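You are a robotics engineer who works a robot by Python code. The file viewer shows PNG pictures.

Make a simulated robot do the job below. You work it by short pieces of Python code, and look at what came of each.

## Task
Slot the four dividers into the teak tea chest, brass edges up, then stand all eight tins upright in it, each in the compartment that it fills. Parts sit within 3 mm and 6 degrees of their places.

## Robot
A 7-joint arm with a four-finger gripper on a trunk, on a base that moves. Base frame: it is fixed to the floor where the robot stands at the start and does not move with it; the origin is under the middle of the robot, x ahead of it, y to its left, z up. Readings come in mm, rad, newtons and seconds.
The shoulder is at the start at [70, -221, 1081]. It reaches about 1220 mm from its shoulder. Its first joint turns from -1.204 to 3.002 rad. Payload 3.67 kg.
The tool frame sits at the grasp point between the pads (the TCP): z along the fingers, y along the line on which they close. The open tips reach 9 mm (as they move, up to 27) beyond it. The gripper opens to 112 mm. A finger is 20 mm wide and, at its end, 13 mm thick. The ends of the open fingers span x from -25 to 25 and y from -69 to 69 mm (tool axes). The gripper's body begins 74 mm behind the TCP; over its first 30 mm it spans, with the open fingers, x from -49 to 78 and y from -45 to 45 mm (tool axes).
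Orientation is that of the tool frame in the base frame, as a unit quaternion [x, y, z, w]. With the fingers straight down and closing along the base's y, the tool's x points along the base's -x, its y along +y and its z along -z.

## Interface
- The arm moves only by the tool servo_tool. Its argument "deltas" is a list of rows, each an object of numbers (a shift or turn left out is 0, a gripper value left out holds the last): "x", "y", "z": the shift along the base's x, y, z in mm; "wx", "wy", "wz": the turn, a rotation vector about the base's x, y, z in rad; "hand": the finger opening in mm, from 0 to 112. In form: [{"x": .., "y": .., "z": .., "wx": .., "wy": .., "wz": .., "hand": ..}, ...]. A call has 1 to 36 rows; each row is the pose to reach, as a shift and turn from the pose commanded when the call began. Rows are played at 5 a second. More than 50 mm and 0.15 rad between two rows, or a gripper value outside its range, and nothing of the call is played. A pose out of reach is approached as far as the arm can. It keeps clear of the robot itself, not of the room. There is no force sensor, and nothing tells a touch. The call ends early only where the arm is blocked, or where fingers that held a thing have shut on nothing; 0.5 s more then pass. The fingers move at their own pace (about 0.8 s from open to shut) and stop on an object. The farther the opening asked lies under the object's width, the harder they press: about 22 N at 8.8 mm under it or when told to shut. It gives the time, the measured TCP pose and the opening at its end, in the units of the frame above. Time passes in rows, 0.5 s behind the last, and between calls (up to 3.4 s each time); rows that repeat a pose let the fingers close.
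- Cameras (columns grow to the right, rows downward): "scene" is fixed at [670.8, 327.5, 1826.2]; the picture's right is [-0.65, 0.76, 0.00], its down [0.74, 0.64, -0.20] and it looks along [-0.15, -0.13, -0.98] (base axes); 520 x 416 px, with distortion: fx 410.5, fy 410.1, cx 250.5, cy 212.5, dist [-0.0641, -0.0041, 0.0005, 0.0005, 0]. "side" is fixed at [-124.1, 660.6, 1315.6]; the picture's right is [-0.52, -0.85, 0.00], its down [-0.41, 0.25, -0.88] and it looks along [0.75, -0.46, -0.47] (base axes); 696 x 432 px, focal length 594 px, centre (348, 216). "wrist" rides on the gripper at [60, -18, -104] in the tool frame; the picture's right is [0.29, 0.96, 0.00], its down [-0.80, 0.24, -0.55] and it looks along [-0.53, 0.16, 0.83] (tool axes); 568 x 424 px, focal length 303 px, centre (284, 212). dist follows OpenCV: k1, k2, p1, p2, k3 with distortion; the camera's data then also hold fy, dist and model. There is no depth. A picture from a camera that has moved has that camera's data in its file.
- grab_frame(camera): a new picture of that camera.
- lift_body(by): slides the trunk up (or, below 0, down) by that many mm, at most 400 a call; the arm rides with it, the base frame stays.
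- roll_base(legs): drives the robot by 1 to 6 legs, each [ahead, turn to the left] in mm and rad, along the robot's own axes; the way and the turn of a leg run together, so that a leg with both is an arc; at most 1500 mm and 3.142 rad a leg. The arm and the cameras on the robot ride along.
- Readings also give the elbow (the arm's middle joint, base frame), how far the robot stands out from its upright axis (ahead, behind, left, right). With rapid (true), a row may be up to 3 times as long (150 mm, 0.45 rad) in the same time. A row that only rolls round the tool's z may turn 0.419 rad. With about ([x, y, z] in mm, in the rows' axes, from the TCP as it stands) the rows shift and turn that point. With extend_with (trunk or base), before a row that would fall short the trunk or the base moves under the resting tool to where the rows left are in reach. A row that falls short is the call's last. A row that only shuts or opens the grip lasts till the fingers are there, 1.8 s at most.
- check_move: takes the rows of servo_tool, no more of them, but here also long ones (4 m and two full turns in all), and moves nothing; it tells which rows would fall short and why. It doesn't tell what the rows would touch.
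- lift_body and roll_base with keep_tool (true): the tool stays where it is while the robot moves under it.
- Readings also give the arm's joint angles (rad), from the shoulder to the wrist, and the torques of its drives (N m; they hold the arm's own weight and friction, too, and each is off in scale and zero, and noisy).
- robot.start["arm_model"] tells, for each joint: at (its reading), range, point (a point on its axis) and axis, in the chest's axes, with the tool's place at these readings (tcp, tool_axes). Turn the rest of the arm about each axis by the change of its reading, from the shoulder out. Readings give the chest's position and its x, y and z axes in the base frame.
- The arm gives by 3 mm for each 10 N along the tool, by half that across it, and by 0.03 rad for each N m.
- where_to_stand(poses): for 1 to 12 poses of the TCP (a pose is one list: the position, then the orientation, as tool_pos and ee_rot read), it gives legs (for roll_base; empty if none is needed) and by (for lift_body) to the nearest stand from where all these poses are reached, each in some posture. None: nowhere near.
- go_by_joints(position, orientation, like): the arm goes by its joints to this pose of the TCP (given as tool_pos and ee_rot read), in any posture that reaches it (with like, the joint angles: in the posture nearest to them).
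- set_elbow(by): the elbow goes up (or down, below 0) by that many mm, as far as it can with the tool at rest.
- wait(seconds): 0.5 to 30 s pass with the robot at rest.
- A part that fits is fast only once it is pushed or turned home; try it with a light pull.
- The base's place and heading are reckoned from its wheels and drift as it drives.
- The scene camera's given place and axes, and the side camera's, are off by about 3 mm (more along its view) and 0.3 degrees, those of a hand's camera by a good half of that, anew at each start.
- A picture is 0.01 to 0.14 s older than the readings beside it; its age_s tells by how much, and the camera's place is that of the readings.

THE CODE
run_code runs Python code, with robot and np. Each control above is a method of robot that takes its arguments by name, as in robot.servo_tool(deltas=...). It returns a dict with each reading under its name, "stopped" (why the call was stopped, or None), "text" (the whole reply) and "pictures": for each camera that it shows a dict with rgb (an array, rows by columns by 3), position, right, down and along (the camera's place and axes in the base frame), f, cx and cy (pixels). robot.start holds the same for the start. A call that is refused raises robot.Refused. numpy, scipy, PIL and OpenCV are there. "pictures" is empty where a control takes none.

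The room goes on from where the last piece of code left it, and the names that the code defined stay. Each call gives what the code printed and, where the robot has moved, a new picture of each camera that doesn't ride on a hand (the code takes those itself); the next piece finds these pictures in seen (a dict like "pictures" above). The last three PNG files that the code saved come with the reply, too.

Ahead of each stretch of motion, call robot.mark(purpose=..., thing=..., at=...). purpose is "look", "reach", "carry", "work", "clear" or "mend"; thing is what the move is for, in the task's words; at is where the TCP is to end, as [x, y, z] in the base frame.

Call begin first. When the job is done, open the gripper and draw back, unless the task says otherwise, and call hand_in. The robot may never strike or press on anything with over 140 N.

Request:
begin()

```text
The code runs in /workdir/runs/start0.
time_s: 0.0
tool_pos: [693.9, -183.1, 1047.0]
ee_rot: [0.0, 1.0, 0.0, 0.0]
width: 112.4
joint angles: [2.749, 0.017, 0.089, 1.873, -0.066, -0.878, 0.119]
joint torques: [35.18, -0.81, 1.74, -12.86, -0.18, -0.12, -0.09]
elbow: [303.9, -226.6, 1545.5]
trunk travel left (down, up): [-529.0, 311.0]
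robot x, y, heading: [3.1, -0.0, -0.0]
stands out: [752.0, 280.0, 300.0, 300.0]
chest position: [0.5, -0.8, 1079.9]
chest axes: [[1.0, 0.0, -0.0002], [0.0, 1.0, 0.0003], [0.0002, -0.0003, 1.0]]
at 0 s; pictures: scene, side
```

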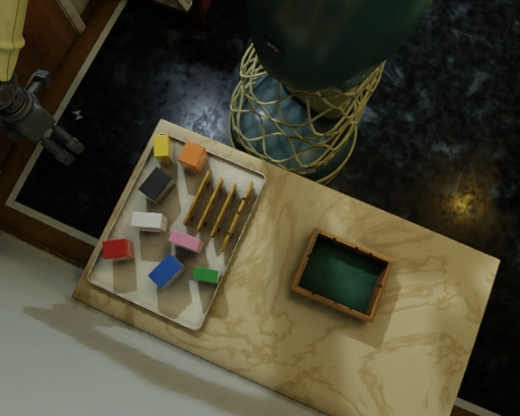

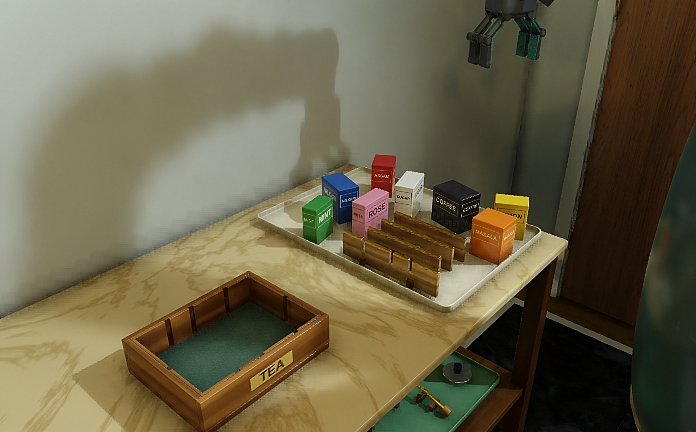

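```python
from PIL import Image
import cv2, json
print(robot.start.keys())
print(robot.start['text'])
for k,v in robot.start['pictures'].items():
    print(k,{a:b for a,b in v.items() if a!='rgb'})
print(robot.start['arm_model'])
def crop(p,x0,y0,x1,y1,s,name):
    im=p['rgb'] if isinstance(p,dict) else p
    c=cv2.resize(np.ascontiguousarray(im[y0:y1,x0:x1]),None,fx=s,fy=s,interpolation=cv2.INTER_CUBIC)
    Image.fromarray(c).save(name)
P0=robot.start['pictures']
crop(P0['scene'],70,110,290,340,5,'a.png')
crop(P0['side'],250,140,560,320,4,'b.png')
w=robot.grab_frame(camera='wrist')
print(w['text'])
crop(w['pictures']['wrist'],0,0,568,424,2,'c.png')
```

```text
dict_keys(['stopped', 'text', 'time_s', 'tool_pos', 'ee_rot', 'width', 'joint angles', 'joint torques', 'elbow', 'trunk travel left (down, up)', 'robot x, y, heading', 'stands out', 'chest position', 'chest axes', 'pictures', 'arm_model'])
time_s: 0.0
tool_pos: [693.9, -183.1, 1047.0]
ee_rot: [0.0, 1.0, 0.0, 0.0]
width: 112.4
joint angles: [2.749, 0.017, 0.089, 1.873, -0.066, -0.878, 0.119]
joint torques: [35.18, -0.81, 1.74, -12.86, -0.18, -0.12, -0.09]
elbow: [303.9, -226.6, 1545.5]
trunk travel left (down, up): [-529.0, 311.0]
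robot x, y, heading: [3.1, -0.0, -0.0]
stands out: [752.0, 280.0, 300.0, 300.0]
chest position: [0.5, -0.8, 1079.9]
chest axes: [[1.0, 0.0, -0.0002], [0.0, 1.0, 0.0003], [0.0002, -0.0003, 1.0]]
scene {'position': array([ 670.8,  327.5, 1826.2]), 'right': array([-0.6521,  0.7581,  0.    ]), 'down': array([ 0.7434,  0.6394, -0.1964]), 'along': array([-0.1489, -0.1281, -0.9805]), 'f': 410.5, 'cx': 250.5, 'cy': 212.5, 'fy': 410.1, 'dist': array([-0.0641, -0.0041,  0.0005,  0.0005,  0.    ]), 'model': 'radial', 'age_s': 0.052}
wrist {'position': array([ 633.9, -202.3, 1150.7]), 'right': array([-2.881e-01,  9.576e-01,  3.000e-04]), 'down': array([0.7973, 0.2397, 0.5539]), 'along': array([ 0.5303,  0.1598, -0.8326]), 'f': 303.1, 'cx': 284.0, 'cy': 212.0, 'age_s': 0.027}
side {'position': array([-124.1,  660.6, 1315.6]), 'right': array([-0.5208, -0.8537,  0.    ]), 'down': array([-0.405 ,  0.2471, -0.8803]), 'along': array([ 0.7515, -0.4585, -0.4744]), 'f': 593.5, 'cx': 348.0, 'cy': 216.0, 'age_s': 0.048}
{'at': [2.7482, 0.01745, 0.08988, 1.87344, -0.06545, -0.8786, 0.11816], 'range': [[-1.15192, 2.96706], [-0.40143, 2.56563], [-2.56563, 2.56563], [0.03491, 2.51327], [-2.86234, 2.86234], [-2.00713, 2.00713], [-3.00197, 3.00197]], 'point': [[69.8, -135.9, 0.1], [69.8, -221.2, 0.2], [129.6, -223.9, 144.2], [302.7, -226.8, 466.5], [443.5, -212.5, 396.6], [693.1, -182.9, 188.3], [693.1, -182.9, 133.3]], 'axis': [[0.0, -1.0, 0.0003], [0.9237, -0.0001, -0.3832], [0.3831, -0.0171, 0.9235], [-0.0763, 0.9958, 0.0501], [0.7645, 0.0907, -0.6382], [0.118, -0.993, 0.0003], [0.0001, -0.0003, -1.0]], 'slides': [False, False, False, False, False, False, False], 'tcp': [693.1, -183.0, -33.2], 'tool_axes': [[-1.0, -0.0001, -0.0001], [-0.0001, 1.0, -0.0003], [0.0001, -0.0003, -1.0]]}
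taken
at 0 s; pictures: a.png, b.png, c.png
```

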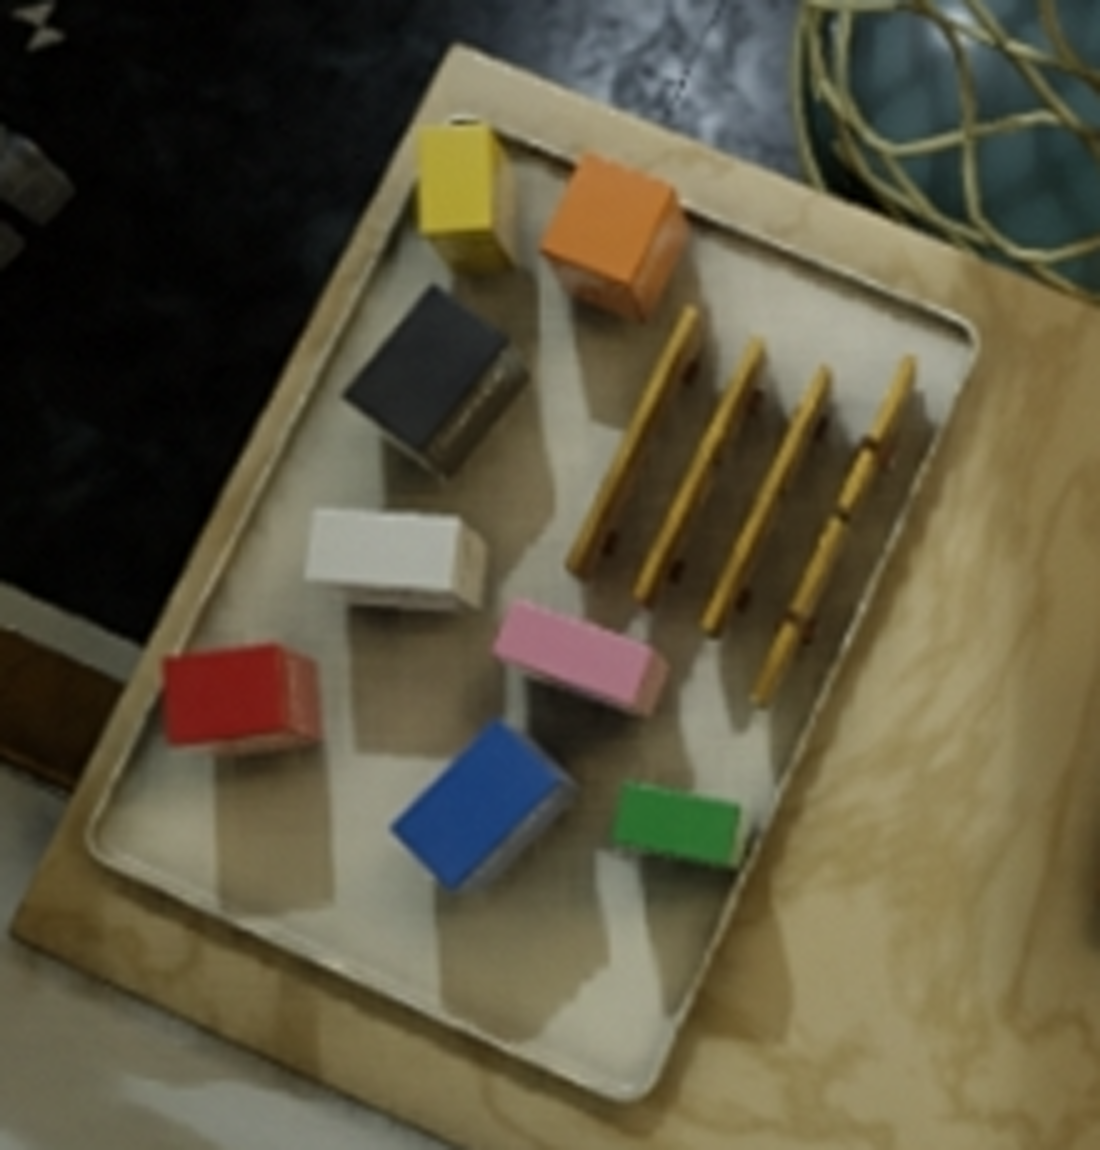

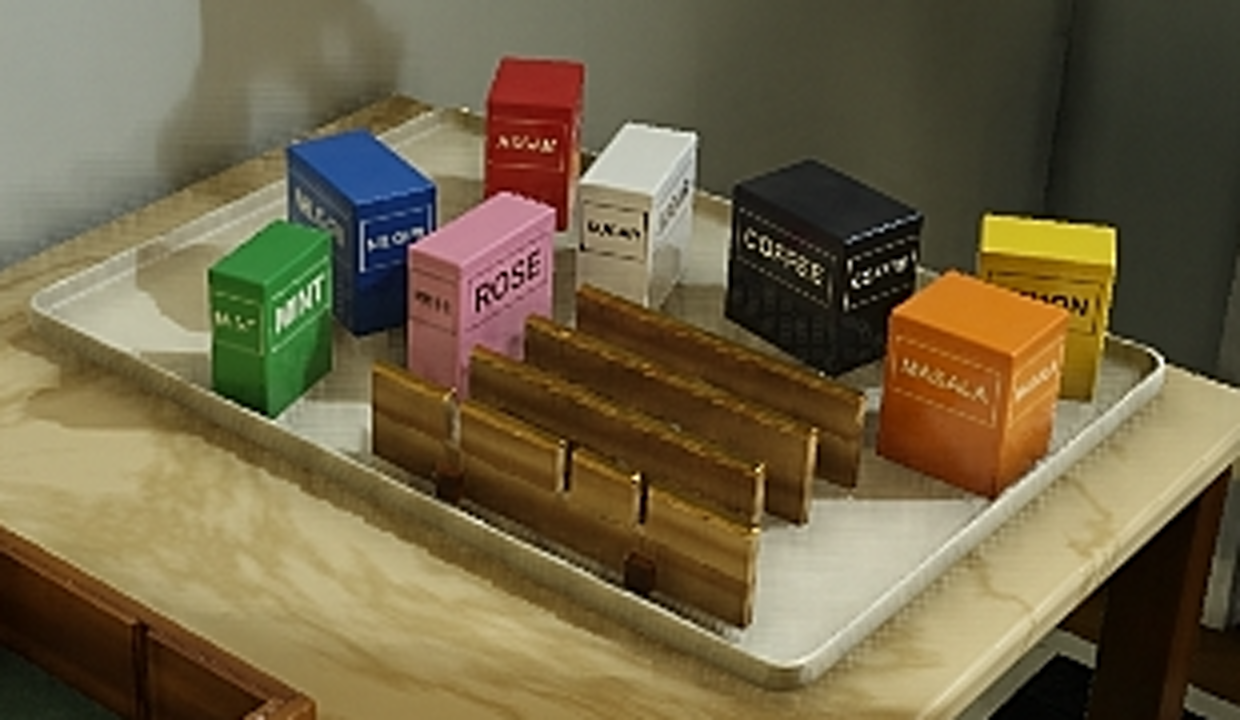

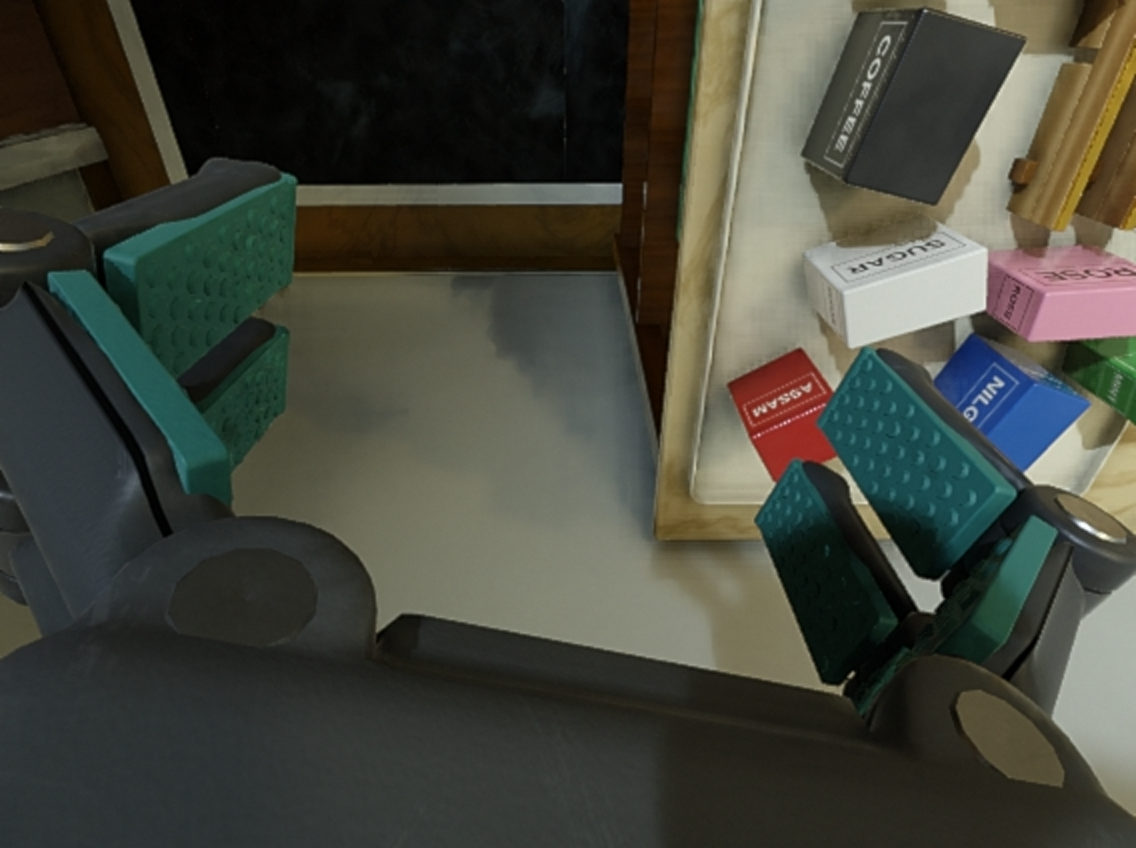

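```python
def grab(cam,n=1):
    ps=[robot.grab_frame(camera=cam)['pictures'][cam] for i in range(n)]
    p=dict(ps[-1]); p['rgb']=np.clip(np.mean([q['rgb'].astype(float) for q in ps],0)+.5,0,255).astype(np.uint8)
    return p
S0=grab('scene',6); D0=grab('side',6); W0=grab('wrist',3)
def gam(im,g=0.7): return (255*(im/255.)**g).astype(np.uint8)
crop(gam(S0['rgb']),280,215,405,335,9,'a.png')
crop(gam(D0['rgb']),110,260,340,432,5,'b.png')
crop(gam(D0['rgb']),330,200,480,310,8,'c.png')
```

```text
at 0 s; pictures: a.png, b.png, c.png
```

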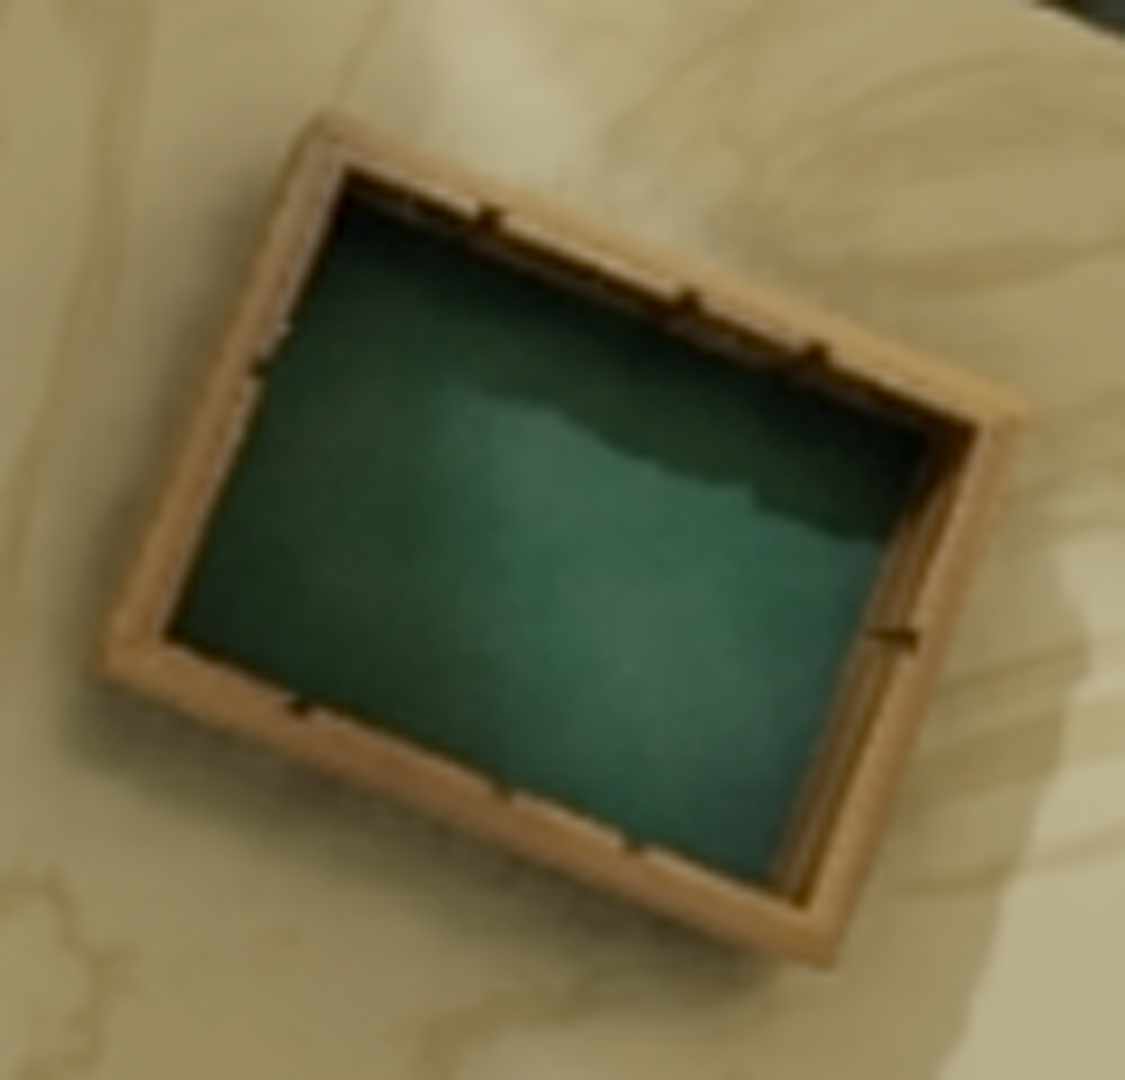

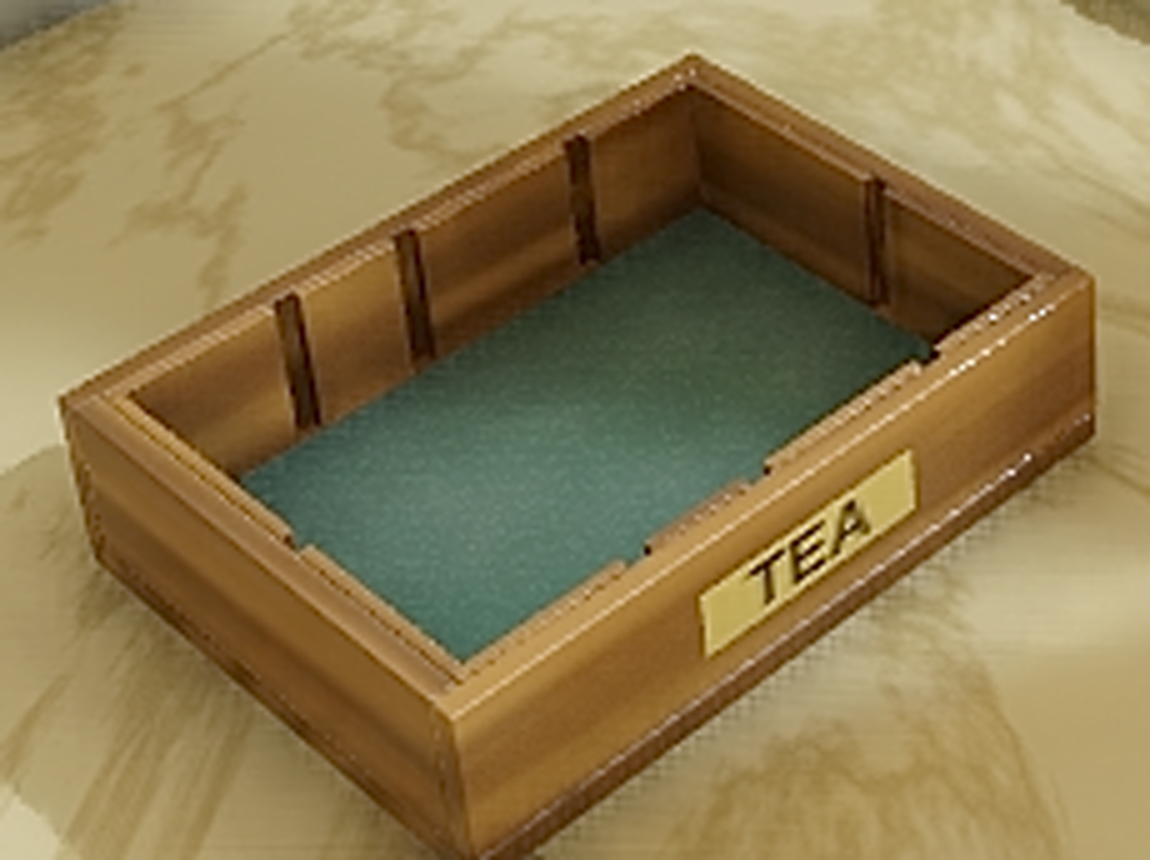

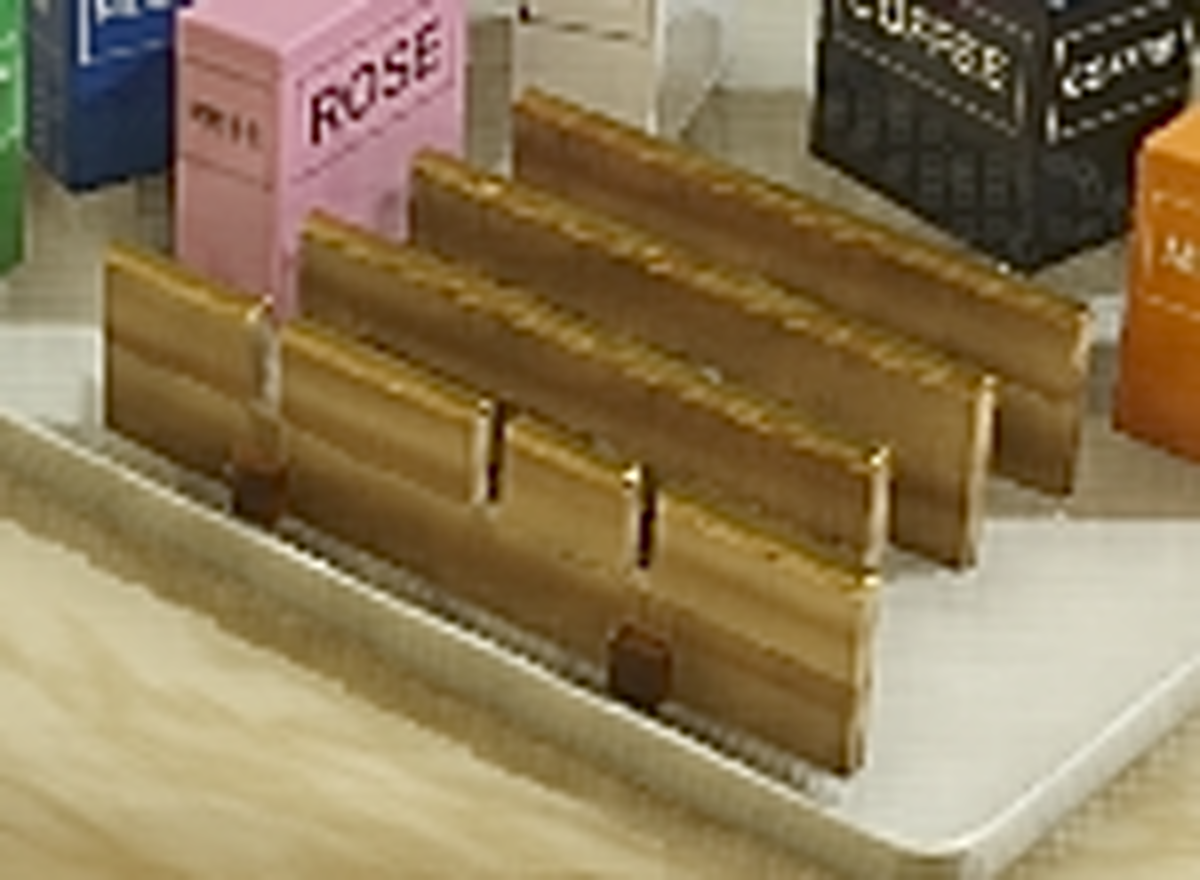

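```python
from scipy.spatial.transform import Rotation as Rot
from scipy.optimize import least_squares
np.set_printoptions(precision=2,suppress=True,linewidth=160)
def Rc(p):
    M=np.array([p['right'],p['down'],p['along']],float); U,_,V=np.linalg.svd(M); return U@V
def proj(p,X):
    X=np.atleast_2d(np.array(X,float)); c=(X-p['position'])@Rc(p).T
    x=c[:,0]/c[:,2]; y=c[:,1]/c[:,2]
    if 'dist' in p:
        k1,k2,p1,p2,k3=p['dist']; r=x*x+y*y; g=1+k1*r+k2*r*r+k3*r**3
        x,y=x*g+2*p1*x*y+p2*(r+2*x*x), y*g+p1*(r+2*y*y)+2*p2*x*y
    return np.stack([p['cx']+p['f']*x,p['cy']+p.get('fy',p['f'])*y],1)
def ray(p,uv):
    x=(uv[0]-p['cx'])/p['f']; y=(uv[1]-p['cy'])/p.get('fy',p['f'])
    if 'dist' in p:
        x,y=cv2.undistortPoints(np.array([[[x,y]]],float),np.eye(3),np.array(p['dist'],float))[0,0]
    d=Rc(p).T@np.array([x,y,1]); return np.array(p['position'],float),d/np.linalg.norm(d)
def onz(p,uv,z):
    o,d=ray(p,uv); return o+d*(z-o[2])/d[2]
def tri(*obs):
    A=np.zeros((3,3));b=np.zeros(3);rs=[ray(p,uv) for p,uv in obs]
    for o,d in rs:
        M=np.eye(3)-np.outer(d,d);A+=M;b+=M@o
    X=np.linalg.solve(A,b)
    return X,max(np.linalg.norm(np.cross(X-o,d)) for o,d in rs)
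def uc(x0,y0,s): return lambda X,Y:(x0+X/s,y0+Y/s)
a=uc(280,215,9); b=uc(110,260,5)
for n,s,d in [('A',(322,108),(1092,272)),('B',(1030,408),(452,718)),('C',(830,972),(58,400)),('D',(88,660),(692,52)),
  ('Ai',(345,168),(1036,277)),('Bi',(978,428),(463,668)),('Ci',(806,908),(128,396)),('Di',(162,638),(692,84)),('Cfloor',(768,885),(238,477))]:
    print(n,*tri((S0,a(*s)),(D0,b(*d))))
a=uc(70,110,5); b=uc(330,200,8)
for n,s,d in [('L0',(910,357),(868,575)),('L1',(759,702),(110,245)),('c1a',(825,367),(880,455)),('c1b',(709,630),(310,215)),('c2a',(759,340),(985,382)),('c2b',(640,597),(420,155)),('c3a',(692,308),(1085,312)),('c3b',(573,567),(525,93))]:
    print(n,*tri((S0,a(*s)),(D0,b(*d))))
b=uc(250,140,4)
for n,s,d in [('or',(632,282),(887,311)),('or',(677,190),(1012,357)),('or',(587,153),(1070,312)),('or',(541,247),(950,270)),
 ('bl',(510,342),(845,228)),('bl',(436,285),(922,210)),('bl',(344,396),(808,158)),('bl',(420,452),(733,182)),
 ('gr',(740,802),(265,277)),('gr',(728,866),(208,266)),('gr',(612,845),(277,220)),('gr',(625,782),(332,228)),('or bottom',(642,320),(878,452))]:
    print(n,*tri((S0,a(*s)),(D0,b(*d))))
```

```text
A [440.12 345.05 816.04] 2.1422671756422984
B [376.83 546.6  813.96] 2.1676341311959337
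C [532.57 596.71 815.18] 2.35968440364262
D [598.69 393.38 814.26] 3.2688596935371153
Ai [448.17 359.4  814.6 ] 0.9034007147075737
Bi [390.59 539.11 813.56] 2.34217434117565
Ci [523.69 581.17 816.08] 2.3446557316796968
Di [580.64 402.93 816.22] 1.3778195438538157
Cfloor [519.   568.05 786.32] 6.403952043247559
L0 [452.48 145.15 808.56] 0.9687302843905672
L1 [636.12 204.19 809.35] 1.0148389964424367
c1a [484.99 115.61 808.5 ] 1.0611437590305155
c1b [625.12 160.76 809.21] 0.4057028162677438
c2a [495.97  79.84 808.34] 0.5248386049576025
c2b [635.59 123.89 808.85] 1.0745001881213316
c3a [506.22  42.96 808.74] 1.3481154047296147
c3b [646.24  87.99 809.73] 0.8544672409416166
or [520.65  19.14 836.19] 2.063195290040497
or [467.71   0.89 833.44] 0.07595888744549208
or [482.96 -47.63 833.71] 0.12587105069507962
or [536.21 -29.84 835.26] 0.9278328379670561
bl [582.69  -7.1  841.42] 0.8113169657194432
bl [585.25 -56.96 836.83] 0.03865748329306345
bl [657.99 -51.91 835.84] 0.8256856856638649
bl [653.92  -2.7  836.85] 0.7641177952521002
gr [679.19 233.11 839.51] 1.450162060979385
gr [705.36 248.03 837.2 ] 0.771496960832094
gr [734.06 198.54 834.72] 0.06409455909219648
gr [707.77 184.09 838.16] 0.5888760632469732
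or bottom [521.65  14.59 763.77] 1.6196382942500789
at 0 s; pictures: none, as the robot has not moved
```

```python
R0=Rot.from_quat([0,1,0,0])
def Q(psi): return (Rot.from_euler('z',psi,degrees=True)*R0)
for uv in [(161,119),(500,260),(72,296)]: print(onz(S0,uv,757))
poses=[[544,175,820,18],[487,470,820,-72],[487,470,920,-72],[470,515,820,18],[470,515,920,18],[470,515,820,198],[500,540,850,108],[780,-70,850,0],[490,-100,850,40],[760,130,850,0]]
print(robot.where_to_stand(poses=[p[:3]+list(Q(p[3]).as_quat()) for p in poses])['text'])
t0=np.array(robot.start['tool_pos'])
for p in poses:
    d=np.array(p[:3])-t0
    print(p,robot.check_move(deltas=[dict(x=d[0]/2,y=d[1]/2,z=0,wz=np.radians(p[3])/2),dict(x=d[0],y=d[1],z=d[2],wz=np.radians(p[3]))])['text'])
```

```text
[ 469.17 -177.04  757.  ]
[173.01 775.5  757.  ]
[977.55 -19.   757.  ]
legs: [[0.0, -0.785], [-106.1, 0.0], [0.0, 1.047]]
by: 0.0
[544, 175, 820, 18] every row is in reach
[487, 470, 820, -72] every row is in reach
[487, 470, 920, -72] every row is in reach
[470, 515, 820, 18] would fall short: row 2 (row 2: the arm would meet the robot's body; short by 34.0 mm and 0.017 rad; no clear posture reaches the last pose from here; it does with the tool turned by [0.506, 0.157, 0.0] rad about the base axes; with extend_with the robot looks for a place from which the rows are in reach)
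[470, 515, 920, 18] would fall short: row 2 (row 2: the arm would meet the robot's body; short by 37.0 mm and 0.017 rad; no clear posture reaches the last pose from here; it does with the tool turned by [0.506, 0.157, 0.0] rad about the base axes; with extend_with the robot looks for a place from which the rows are in reach)
[470, 515, 820, 198] would fall short: row 2 (row 2: the arm would meet the robot's body; short by 34.0 mm and 0.14 rad; no clear posture reaches the last pose from here; it does with the tool turned by [0.244, 0.087, 0.0] rad about the base axes; with extend_with the robot looks for a place from which the rows are in reach)
[500, 540, 850, 108] would fall short: row 2 (row 2: the arm would meet the robot's body; short by 59.0 mm and 0.122 rad; no clear posture reaches the last pose from here; it does with the tool turned by [0.227, -0.122, 0.0] rad about the base axes; with extend_with the robot looks for a place from which the rows are in reach)
[780, -70, 850, 0] every row is in reach
[490, -100, 850, 40] every row is in reach
[760, 130, 850, 0] every row is in reach
at 0 s; pictures: scene, side
```

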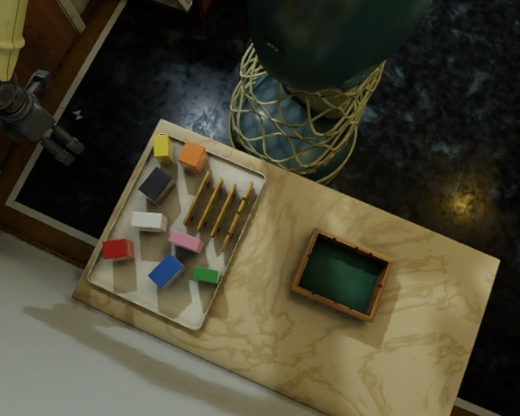

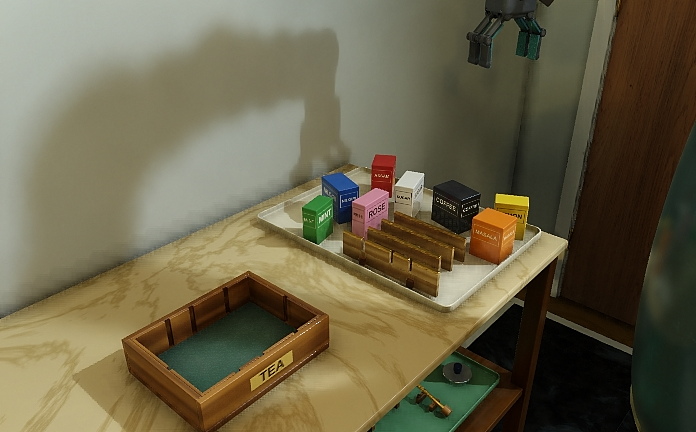

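```python
poses=[[544,175,820,18],[487,470,820,-72],[487,470,930,-72],[470,515,820,18],[430,530,940,18],[430,530,840,-72],[470,515,820,198],[470,515,820,-162],[500,550,850,108],[790,-70,850,0],[490,-100,850,40],[490,-100,850,-50],[760,130,850,0],[576,65,820,18],[576,65,820,198]]
for th in (0.5,0.62):
  print('---',th)
  for p in poses:
    pp=Rot.from_euler('z',-th).apply(p[:3]); d=pp-t0; w=np.radians(p[3])-th
    print(p,robot.check_move(deltas=[dict(x=d[0]/2,y=d[1]/2,z=0,wz=w/2),dict(x=d[0],y=d[1],z=d[2],wz=w)])['text'][:200])
crop(gam(W0['rgb']),470,0,568,130,8,'a.png')
```

```text
--- 0.5
[544, 175, 820, 18] every row is in reach
[487, 470, 820, -72] every row is in reach
[487, 470, 930, -72] every row is in reach
[470, 515, 820, 18] every row is in reach
[430, 530, 940, 18] every row is in reach
[430, 530, 840, -72] every row is in reach
[470, 515, 820, 198] every row is in reach
[470, 515, 820, -162] would fall short: row 2 (row 2: the arm would meet the robot's body; short by 167.0 mm and 0.908 rad; another posture of the arm reaches the last pose; with extend_with the robot looks for a place fro
[500, 550, 850, 108] every row is in reach
[790, -70, 850, 0] every row is in reach
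[490, -100, 850, 40] would fall short: row 2 (row 2: joint 1, 4 at its end (1 is at the shoulder); short by 93.0 mm and 0.035 rad; the last pose is in reach with the trunk moved by 200.0 mm; with extend_with the robot loo
[490, -100, 850, -50] would fall short: row 2 (row 2: joint 4 at its end (1 is at the shoulder); short by 93.0 mm and 0.244 rad; the last pose is in reach with the trunk moved by 200.0 mm; with extend_with the robot looks 
[760, 130, 850, 0] every row is in reach
[576, 65, 820, 18] every row is in reach
[576, 65, 820, 198] every row is in reach
--- 0.62
[544, 175, 820, 18] every row is in reach
[487, 470, 820, -72] every row is in reach
[487, 470, 930, -72] every row is in reach
[470, 515, 820, 18] every row is in reach
[430, 530, 940, 18] every row is in reach
[430, 530, 840, -72] every row is in reach
[470, 515, 820, 198] every row is in reach
[470, 515, 820, -162] would fall short: row 2 (row 2: the arm would meet the robot's body; short by 146.0 mm and 0.89 rad; another posture of the arm reaches the last pose; with extend_with the robot looks for a place from
[500, 550, 850, 108] every row is in reach
[790, -70, 850, 0] every row is in reach
[490, -100, 850, 40] would fall short: row 2 (row 2: joint 4 at its end (1 is at the shoulder); short by 138.0 mm and 0.017 rad; the last pose is in reach with the trunk moved by -250.0 mm; with extend_with the robot look
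[490, -100, 850, -50] would fall short: row 2 (row 2: joint 4 at its end (1 is at the shoulder); short by 136.0 mm and 0.349 rad; the last pose is in reach with the trunk moved by -250.0 mm; with extend_with the robot look
[760, 130, 850, 0] every row is in reach
[576, 65, 820, 18] every row is in reach
[576, 65, 820, 198] every row is in reach
at 0 s; pictures: scene, side, a.png
```

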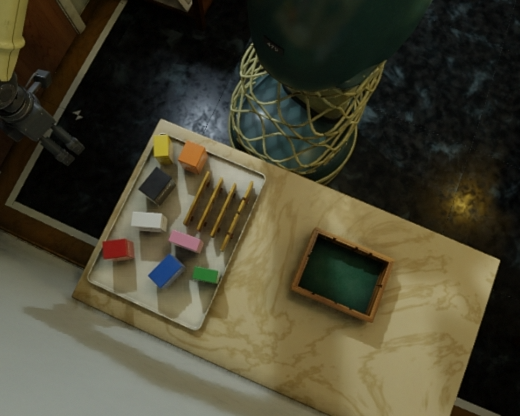

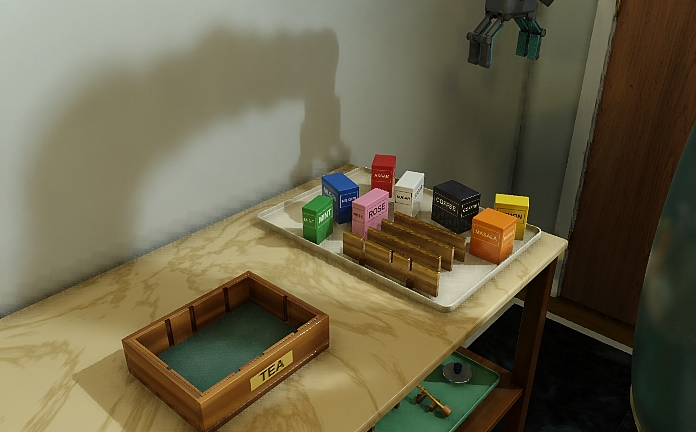

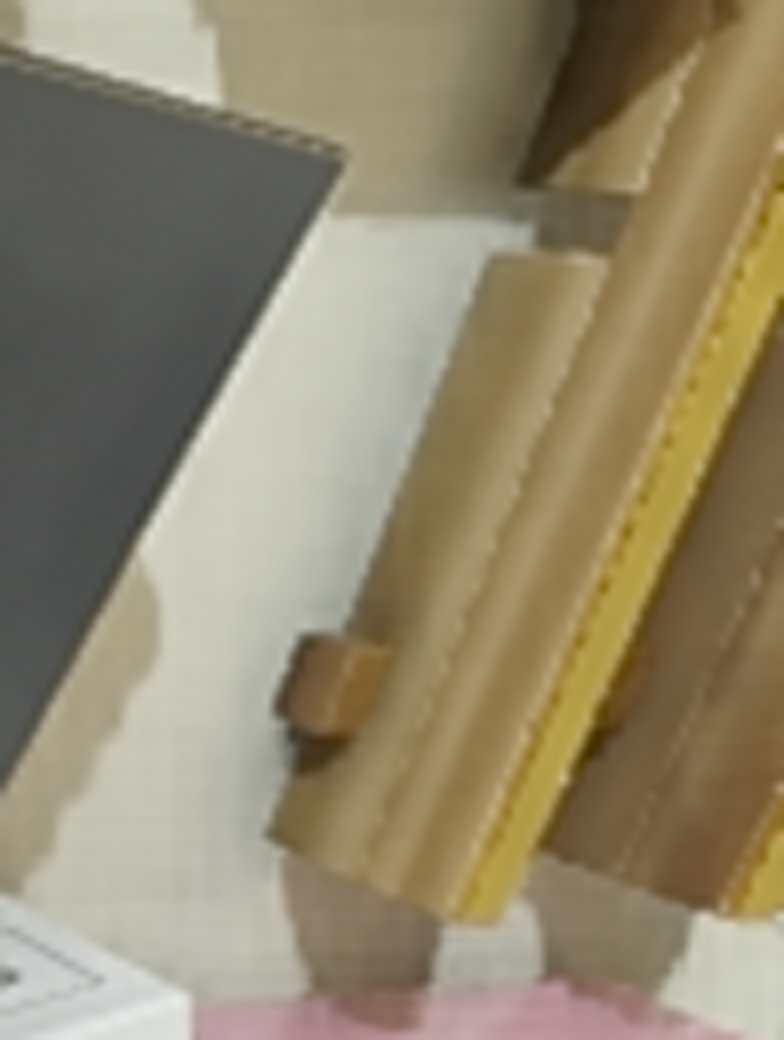

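```python
a=uc(470,0,8)
for q in [(490,253),(520,185),(266,835)]: print(onz(W0,a(*q),763))
print(onz(W0,a(478,922),809))
a=uc(70,110,5)
tinpx={'yellow':[(417,126),(490,123),(494,229),(421,234)],'orange':[(632,282),(677,190),(587,153),(541,247)],'black':[(510,342),(436,285),(344,396),(420,452)],
'white':[(314,509),(458,516),(452,589),(305,580)],'red':[(162,657),(277,643),(284,735),(168,746)],'pink':[(514,601),(651,646),(631,704),(493,655)],'blue':[(500,721),(564,781),(453,891),(390,828)],'green':[(740,802),(728,866),(612,845),(625,782)]}
def rect(P):
    P=np.array(P)[:,:2]; e1=(P[1]-P[0]+P[2]-P[3])/2; e2=(P[3]-P[0]+P[2]-P[1])/2
    return P.mean(0),np.linalg.norm(e1).round(1),np.degrees(np.arctan2(e1[1],e1[0])).round(1),np.linalg.norm(e2).round(1),np.degrees(np.arctan2(e2[1],e2[0])).round(1)
for k,v in tinpx.items(): print(k,*rect([onz(S0,a(*q),836) for q in v]))
poses=[[430,530,940,18],[430,530,840,-72],[470,515,820,198],[500,555,850,108],[505,-102,850,40],[505,-102,940,40],[502,-14,940,18]]
for th in (0.2,0.26,0.32):
  print('---',th)
  for p in poses:
    pp=Rot.from_euler('z',-th).apply(p[:3]); d=pp-t0; w=np.radians(p[3])-th
    print(p,robot.check_move(deltas=[dict(x=d[0]/2,y=d[1]/2,z=0,wz=w/2),dict(x=d[0],y=d[1],z=d[2],wz=w)])['text'][:200])
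```

```text
[574.12  64.06 763.  ]
[566.37  62.24 763.  ]
[648.52  86.82 763.  ]
[648.2  88.8 809. ]
yellow [536.98 -89.24] 37.5 133.7 58.2 45.5
orange [501.67 -14.59] 54.3 -162.8 50.6 -71.9
black [619.73 -30.43] 49.1 -86.2 71.7 3.7
white [701.23  15.56] 72.6 127.6 36.1 37.6
red [805.28   6.15] 57.1 137.1 44.6 48.4
pink [677.53 121.23] 71.6 112.0 29.0 22.2
blue [762.48 136.61] 43.2 88.1 73.2 -4.0
green [706.31 215.14] 30.7 30.6 56.4 -59.1
--- 0.2
[430, 530, 940, 18] every row is in reach
[430, 530, 840, -72] would fall short: row 2 (row 2: the arm would meet the robot's body; short by 12.0 mm and 0.017 rad; the last pose is in reach with the trunk moved by 50.0 mm; with extend_with the robot looks for a p
[470, 515, 820, 198] every row is in reach
[500, 555, 850, 108] every row is in reach
[505, -102, 850, 40] every row is in reach
[505, -102, 940, 40] every row is in reach
[502, -14, 940, 18] every row is in reach
--- 0.26
[430, 530, 940, 18] every row is in reach
[430, 530, 840, -72] would fall short: row 2 (row 2: the arm would meet the robot's body; short by 10.0 mm and 0.017 rad; another posture of the arm reaches the last pose; with extend_with the robot looks for a place from
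[470, 515, 820, 198] every row is in reach
[500, 555, 850, 108] every row is in reach
[505, -102, 850, 40] every row is in reach
[505, -102, 940, 40] every row is in reach
[502, -14, 940, 18] every row is in reach
--- 0.32
[430, 530, 940, 18] every row is in reach
[430, 530, 840, -72] every row is in reach
[470, 515, 820, 198] every row is in reach
[500, 555, 850, 108] every row is in reach
[505, -102, 850, 40] every row is in reach
[505, -102, 940, 40] every row is in reach
[502, -14, 940, 18] every row is in reach
at 0 s; pictures: scene, side
```

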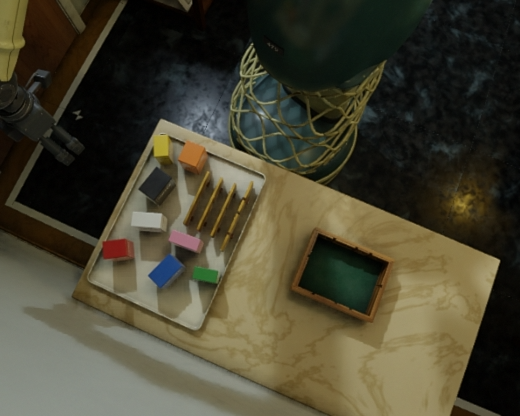

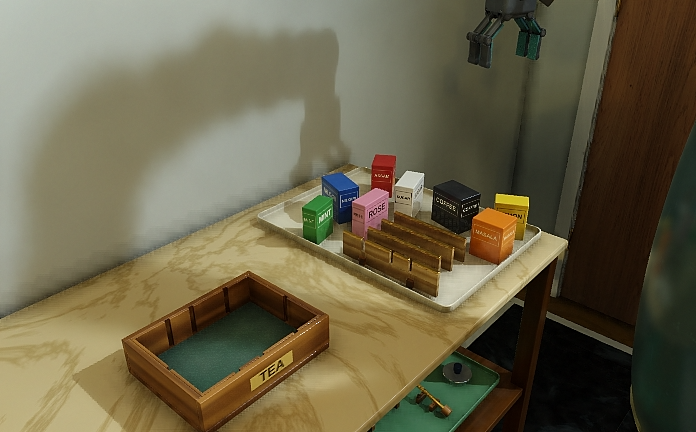

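```python
robot.mark(purpose='reach',thing='long divider',at=[716,44,1047])
r=robot.roll_base(legs=[[0,0.32]]); print(r['text'])
W1=grab('wrist',3); W1['r']=r
crop(gam(W1['rgb'],.8),0,0,568,424,2,'a.png')
print({k:v for k,v in W1.items() if k not in('rgb','r')})
print(r['tool_pos'],r['ee_rot'])
```

```text
time_s: 1.7
tool_pos: [716.5, 46.4, 1047.4]
ee_rot: [-0.161, 0.987, 0.0, 0.0]
width: 112.4
joint angles: [2.747, 0.017, 0.091, 1.873, -0.065, -0.878, 0.119]
joint torques: [35.02, 0.03, 1.29, -12.68, -0.18, -0.1, -0.11]
elbow: [363.3, -118.3, 1547.8]
trunk travel left (down, up): [-529.0, 311.0]
robot x, y, heading: [-0.2, -1.2, 0.326]
stands out: [753.0, 280.0, 300.0, 300.0]
chest position: [0.7, -0.3, 1079.9]
chest axes: [[0.9482, 0.3177, -0.0003], [-0.3177, 0.9482, -0.0001], [0.0003, 0.0002, 1.0]]
{'position': array([ 665. ,    9.9, 1149.7]), 'right': array([-0.58,  0.82, -0.  ]), 'down': array([0.68, 0.48, 0.55]), 'along': array([ 0.45,  0.32, -0.83]), 'f': 303.1, 'cx': 284.0, 'cy': 212.0, 'age_s': 0.05}
[716.5, 46.4, 1047.4] [-0.161, 0.987, 0.0, 0.0]
at 2 s; pictures: scene, side, a.png
```

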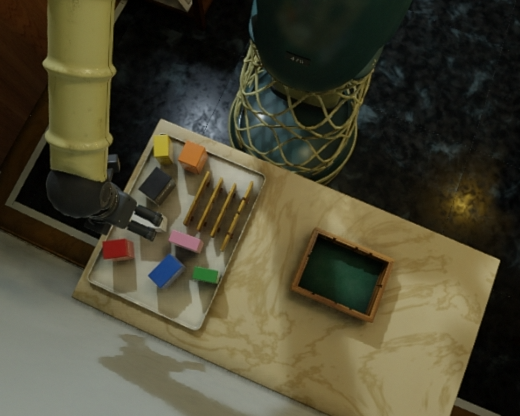

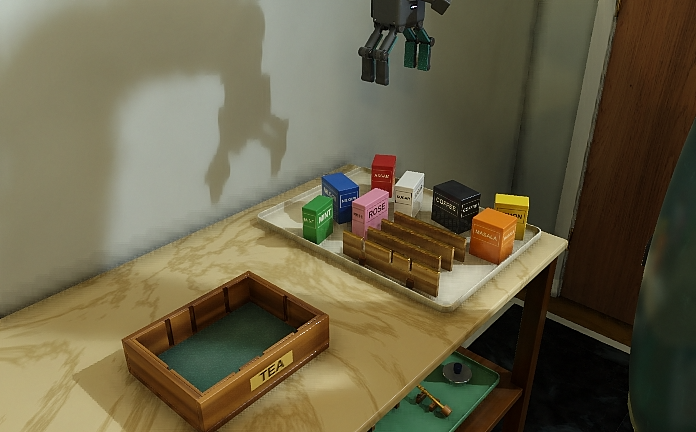

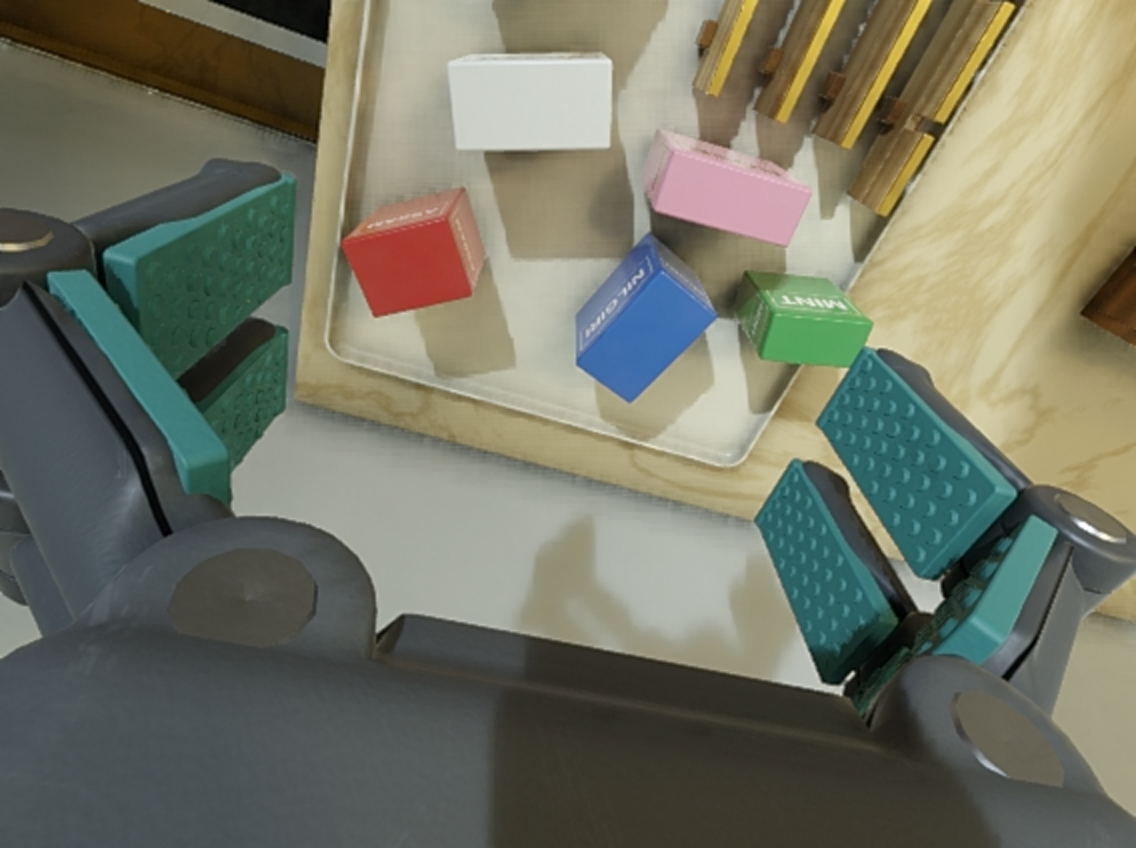

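```python
CMD={'p':np.array(r['tool_pos'],float),'psi':18.5,'h':112.,'tilt':np.zeros(3)}
LOG=[]
def RR(psi,tilt): return Rot.from_rotvec(tilt)*Q(psi)
def plan(wps,v=42.,w=0.135,blend=2,ease=True):
    # wps: dicts p,psi,h,tilt,v ; returns list of states
    cur=np.r_[CMD['p'],CMD['psi'],CMD['h'],CMD['tilt']]; S=[cur]; T=[0.]
    for q in wps:
        s=S[-1].copy()
        if 'p' in q: s[:3]=q['p']
        if 'd' in q: s[:3]+=q['d']
        if 'z' in q: s[2]=q['z']
        if 'psi' in q: s[3]=q['psi']
        if 'h' in q: s[4]=q['h']
        if 'tilt' in q: s[5:]=q['tilt']
        d=s-S[-1]
        T.append(T[-1]+max(np.linalg.norm(d[:3])/q.get('v',v),np.hypot(np.radians(d[3]),np.linalg.norm(d[5:]))/w,q.get('n',0.01))); S.append(s)
    S=np.array(S);T=np.array(T)
    tot=T[-1]+blend; n=int(np.ceil(tot-1e-6)); out=[]
    for i in range(1,n+1):
        t=tot*i/n; ts=np.linspace(t-blend,t,21)
        out.append(np.array([np.interp(ts,T,S[:,k]).mean() for k in range(8)]))
    out[-1]=S[-1]
    return out
def rows_of(st):
    Rb=RR(CMD['psi'],CMD['tilt']); rows=[]
    for s in st:
        d=s[:3]-CMD['p']; rv=(RR(s[3],s[5:])*Rb.inv()).as_rotvec()
        rows.append(dict(x=float(d[0]),y=float(d[1]),z=float(d[2]),wx=float(rv[0]),wy=float(rv[1]),wz=float(rv[2]),hand=float(np.clip(s[4],0,112))))
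    return rows
def play(st,quiet=False):
    global LAST
    while len(st):
        part,st=st[:36],st[36:]
        r=robot.servo_tool(deltas=rows_of(part)); s=part[-1]
        CMD.update(p=s[:3].copy(),psi=s[3],h=s[4],tilt=s[5:].copy()); LAST=r
        LOG.append((dict(CMD),{k:v for k,v in r.items() if k!='pictures'}))
        if r['stopped']:
            print('STOPPED',r['text']); raise RuntimeError('stopped')
    e=(Rot.from_quat(r['ee_rot'])*RR(CMD['psi'],CMD['tilt']).inv()).as_rotvec()
    if not quiet: print('t',r['time_s'],'cmd',CMD['p'],round(CMD['psi'],2),'err',np.array(r['tool_pos'])-CMD['p'],'rot',np.degrees(e),'w',r['width'],'tq',r['joint torques'],'q',r['joint angles'])
    return r
def go(wps,**k): return play(plan(wps,**k))
def chk(wps,**k):
    st=plan(wps,**k); st=st[::-1][::max(1,int(np.ceil(len(st)/36)))][::-1]
    return robot.check_move(deltas=rows_of(st))['text']
def grip(h):
    return play([np.r_[CMD['p'],CMD['psi'],h,CMD['tilt']]])
WP={}
def snap(name,show='a.png',n=3):
    p=grab('wrist',n); p['cmd']=dict(CMD); p['tool_pos']=np.array(LAST['tool_pos']); p['ee_rot']=np.array(LAST['ee_rot']); p['width']=LAST['width']; WP[name]=p
    if show: crop(gam(p['rgb'],.8),0,0,568,424,2,show)
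    return p
W1.update(cmd=dict(CMD),tool_pos=np.array(r['tool_pos']),ee_rot=np.array(r['ee_rot']),width=112.4); WP['w1']=W1
robot.mark(purpose='reach',thing='long divider',at=[535,168,930])
r=go([dict(p=[535,168,930],psi=17.8,h=26)])
print(r['pictures'].keys())
p=snap('w2')
print(Rot.from_quat(p['ee_rot']).inv().apply(p['position']-p['tool_pos']))
```

```text
t 3.8 cmd [535. 168. 930.] 17.8 err [-2.1 -1.8  1.8] rot [-0.1  -0.13  0.26] w 25.9 tq [28.54, 11.82, -0.13, -9.24, -0.16, -0.23, -0.14] q [2.768, -0.208, 0.351, 2.162, 0.099, -0.559, 0.325]
dict_keys([])
[  59.96  -17.86 -102.36]
at 4 s; pictures: scene, side, a.png
```

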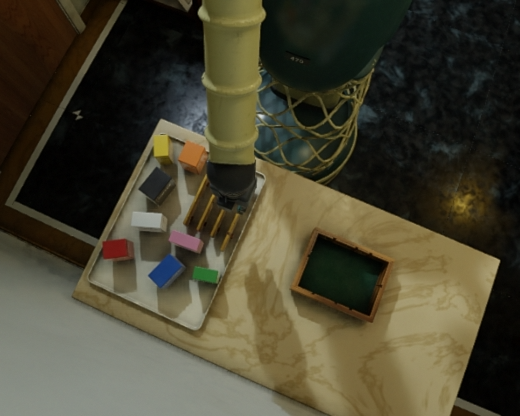

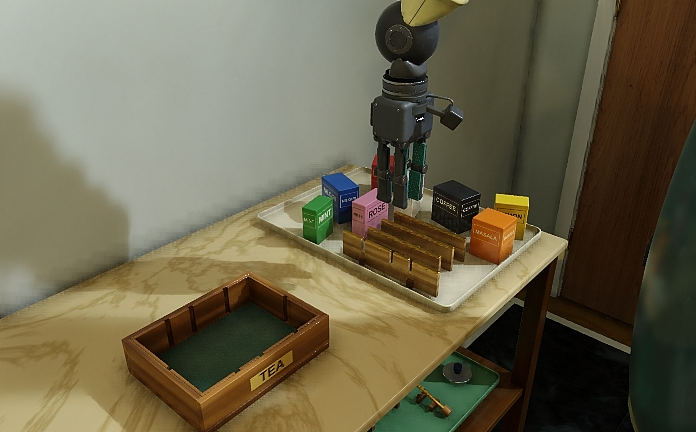

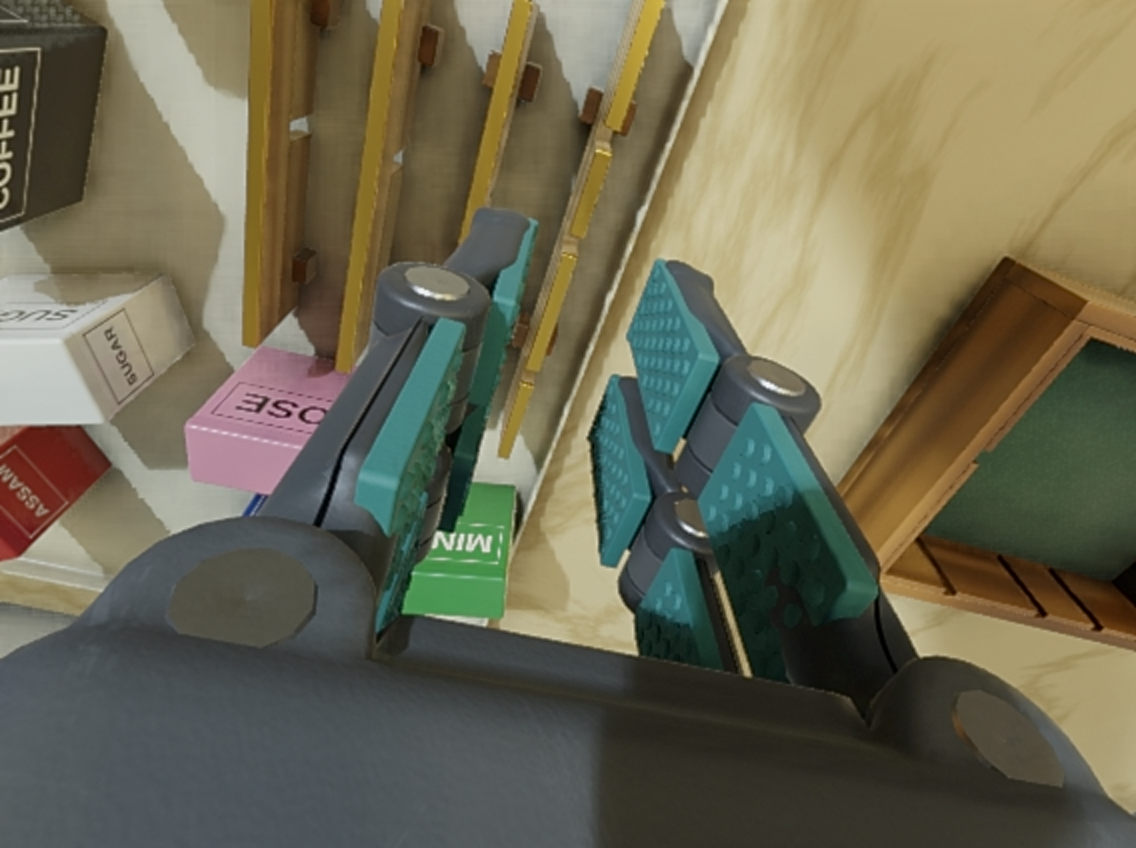

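```python
CT=dict(position=np.array([60,-18,-104.]),right=np.array([.2881,.9576,0]),down=np.array([-.7973,.2397,-.5539]),along=np.array([-.5303,.1598,.8326]),f=303.1,cx=284.,cy=212.)
def ony(p,uv,y):
    o,d=ray(p,uv); return o+d*(y-o[1])/d[1]
for uv,y in [((864,350),56.2),((817,424),56.2),((792,462),56.2),((755,520),56.2),((296,178),-56.2),((291,283),-56.2),((288,328),-56.2),((285,408),-56.2),((657,261),13),((627,337),13),((612,377),13),((588,437),13),((537,222),-13)]:
    print(ony(CT,np.array(uv)/2,y), onz(CT,np.array(uv)/2,9 if abs(y)>20 else 27))
p=WP['w2']
np.set_printoptions(precision=4); print(p['position'],p['right'],p['down'],p['along'],p['ee_rot']); np.set_printoptions(precision=2)
for n,uv in [('L1',(505,457)),('n',(526,378)),('n',(570,246)),('n',(609,140)),('top',(655,0)),('c3',(251,347)),('c3',(261,0)),('c2',(343,371)),('c2',(393,0)),('c1',(523,0)),('c1',(468,230))]:
    print(n,onz(p,np.array(uv)/2,809))
for uv in [(1086,300),(880,582)]: print(onz(p,np.array(uv)/2,815))
crop(gam(p['rgb']),230,0,380,240,5,'a.png')
crop(gam(seen['side']['rgb']),340,80,480,220,8,'b.png')
crop(gam(p['rgb']),110,0,280,190,6,'c.png')
```

```text
[23.72 56.2   7.69] [23.3  57.07  9.  ]
[ 4.72 56.2   7.7 ] [ 4.08 57.06  9.  ]
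[-6.52 56.2   8.  ] [-7.12 56.87  9.  ]
[-25.44  56.2    8.09] [-26.14  56.8    9.  ]
[ 25.05 -56.2    5.98] [ 24.09 -57.25   9.  ]
[  5.44 -56.2    6.08] [  3.99 -57.21   9.  ]
[ -4.01 -56.2    5.67] [ -5.95 -57.36   9.  ]
[-23.74 -56.2    6.21] [-25.86 -57.17   9.  ]
[24.02 13.   25.03] [23.47 13.47 27.  ]
[ 4.96 13.   25.41] [ 4.29 13.38 27.  ]
[-5.89 13.   24.87] [-6.98 13.51 27.  ]
[-24.9   13.    25.52] [-25.87  13.35  27.  ]
[ 14.67 -13.    61.03] [ 24.01 -14.03  27.  ]
[ 481.2  130.8 1034.1] [-0.5708  0.8212 -0.0016] [0.6825 0.4754 0.5552] [ 0.4566  0.3157 -0.8317] [-0.157  0.988 -0.001  0.001]
L1 [636.57 202.79 809.  ]
n [595.68 188.19 809.  ]
n [538.76 171.27 809.  ]
n [501.46 161.42 809.  ]
top [462.27 149.44 809.  ]
c3 [648.11  87.34 809.  ]
c3 [530.74  50.93 809.  ]
c2 [636.98 122.97 809.  ]
c2 [507.79  83.95 809.  ]
c1 [485.19 116.46 809.  ]
c1 [555.34 137.08 809.  ]
[441.7  343.77 815.  ]
[589.74 405.46 815.  ]
at 4 s; pictures: a.png, b.png, c.png
```

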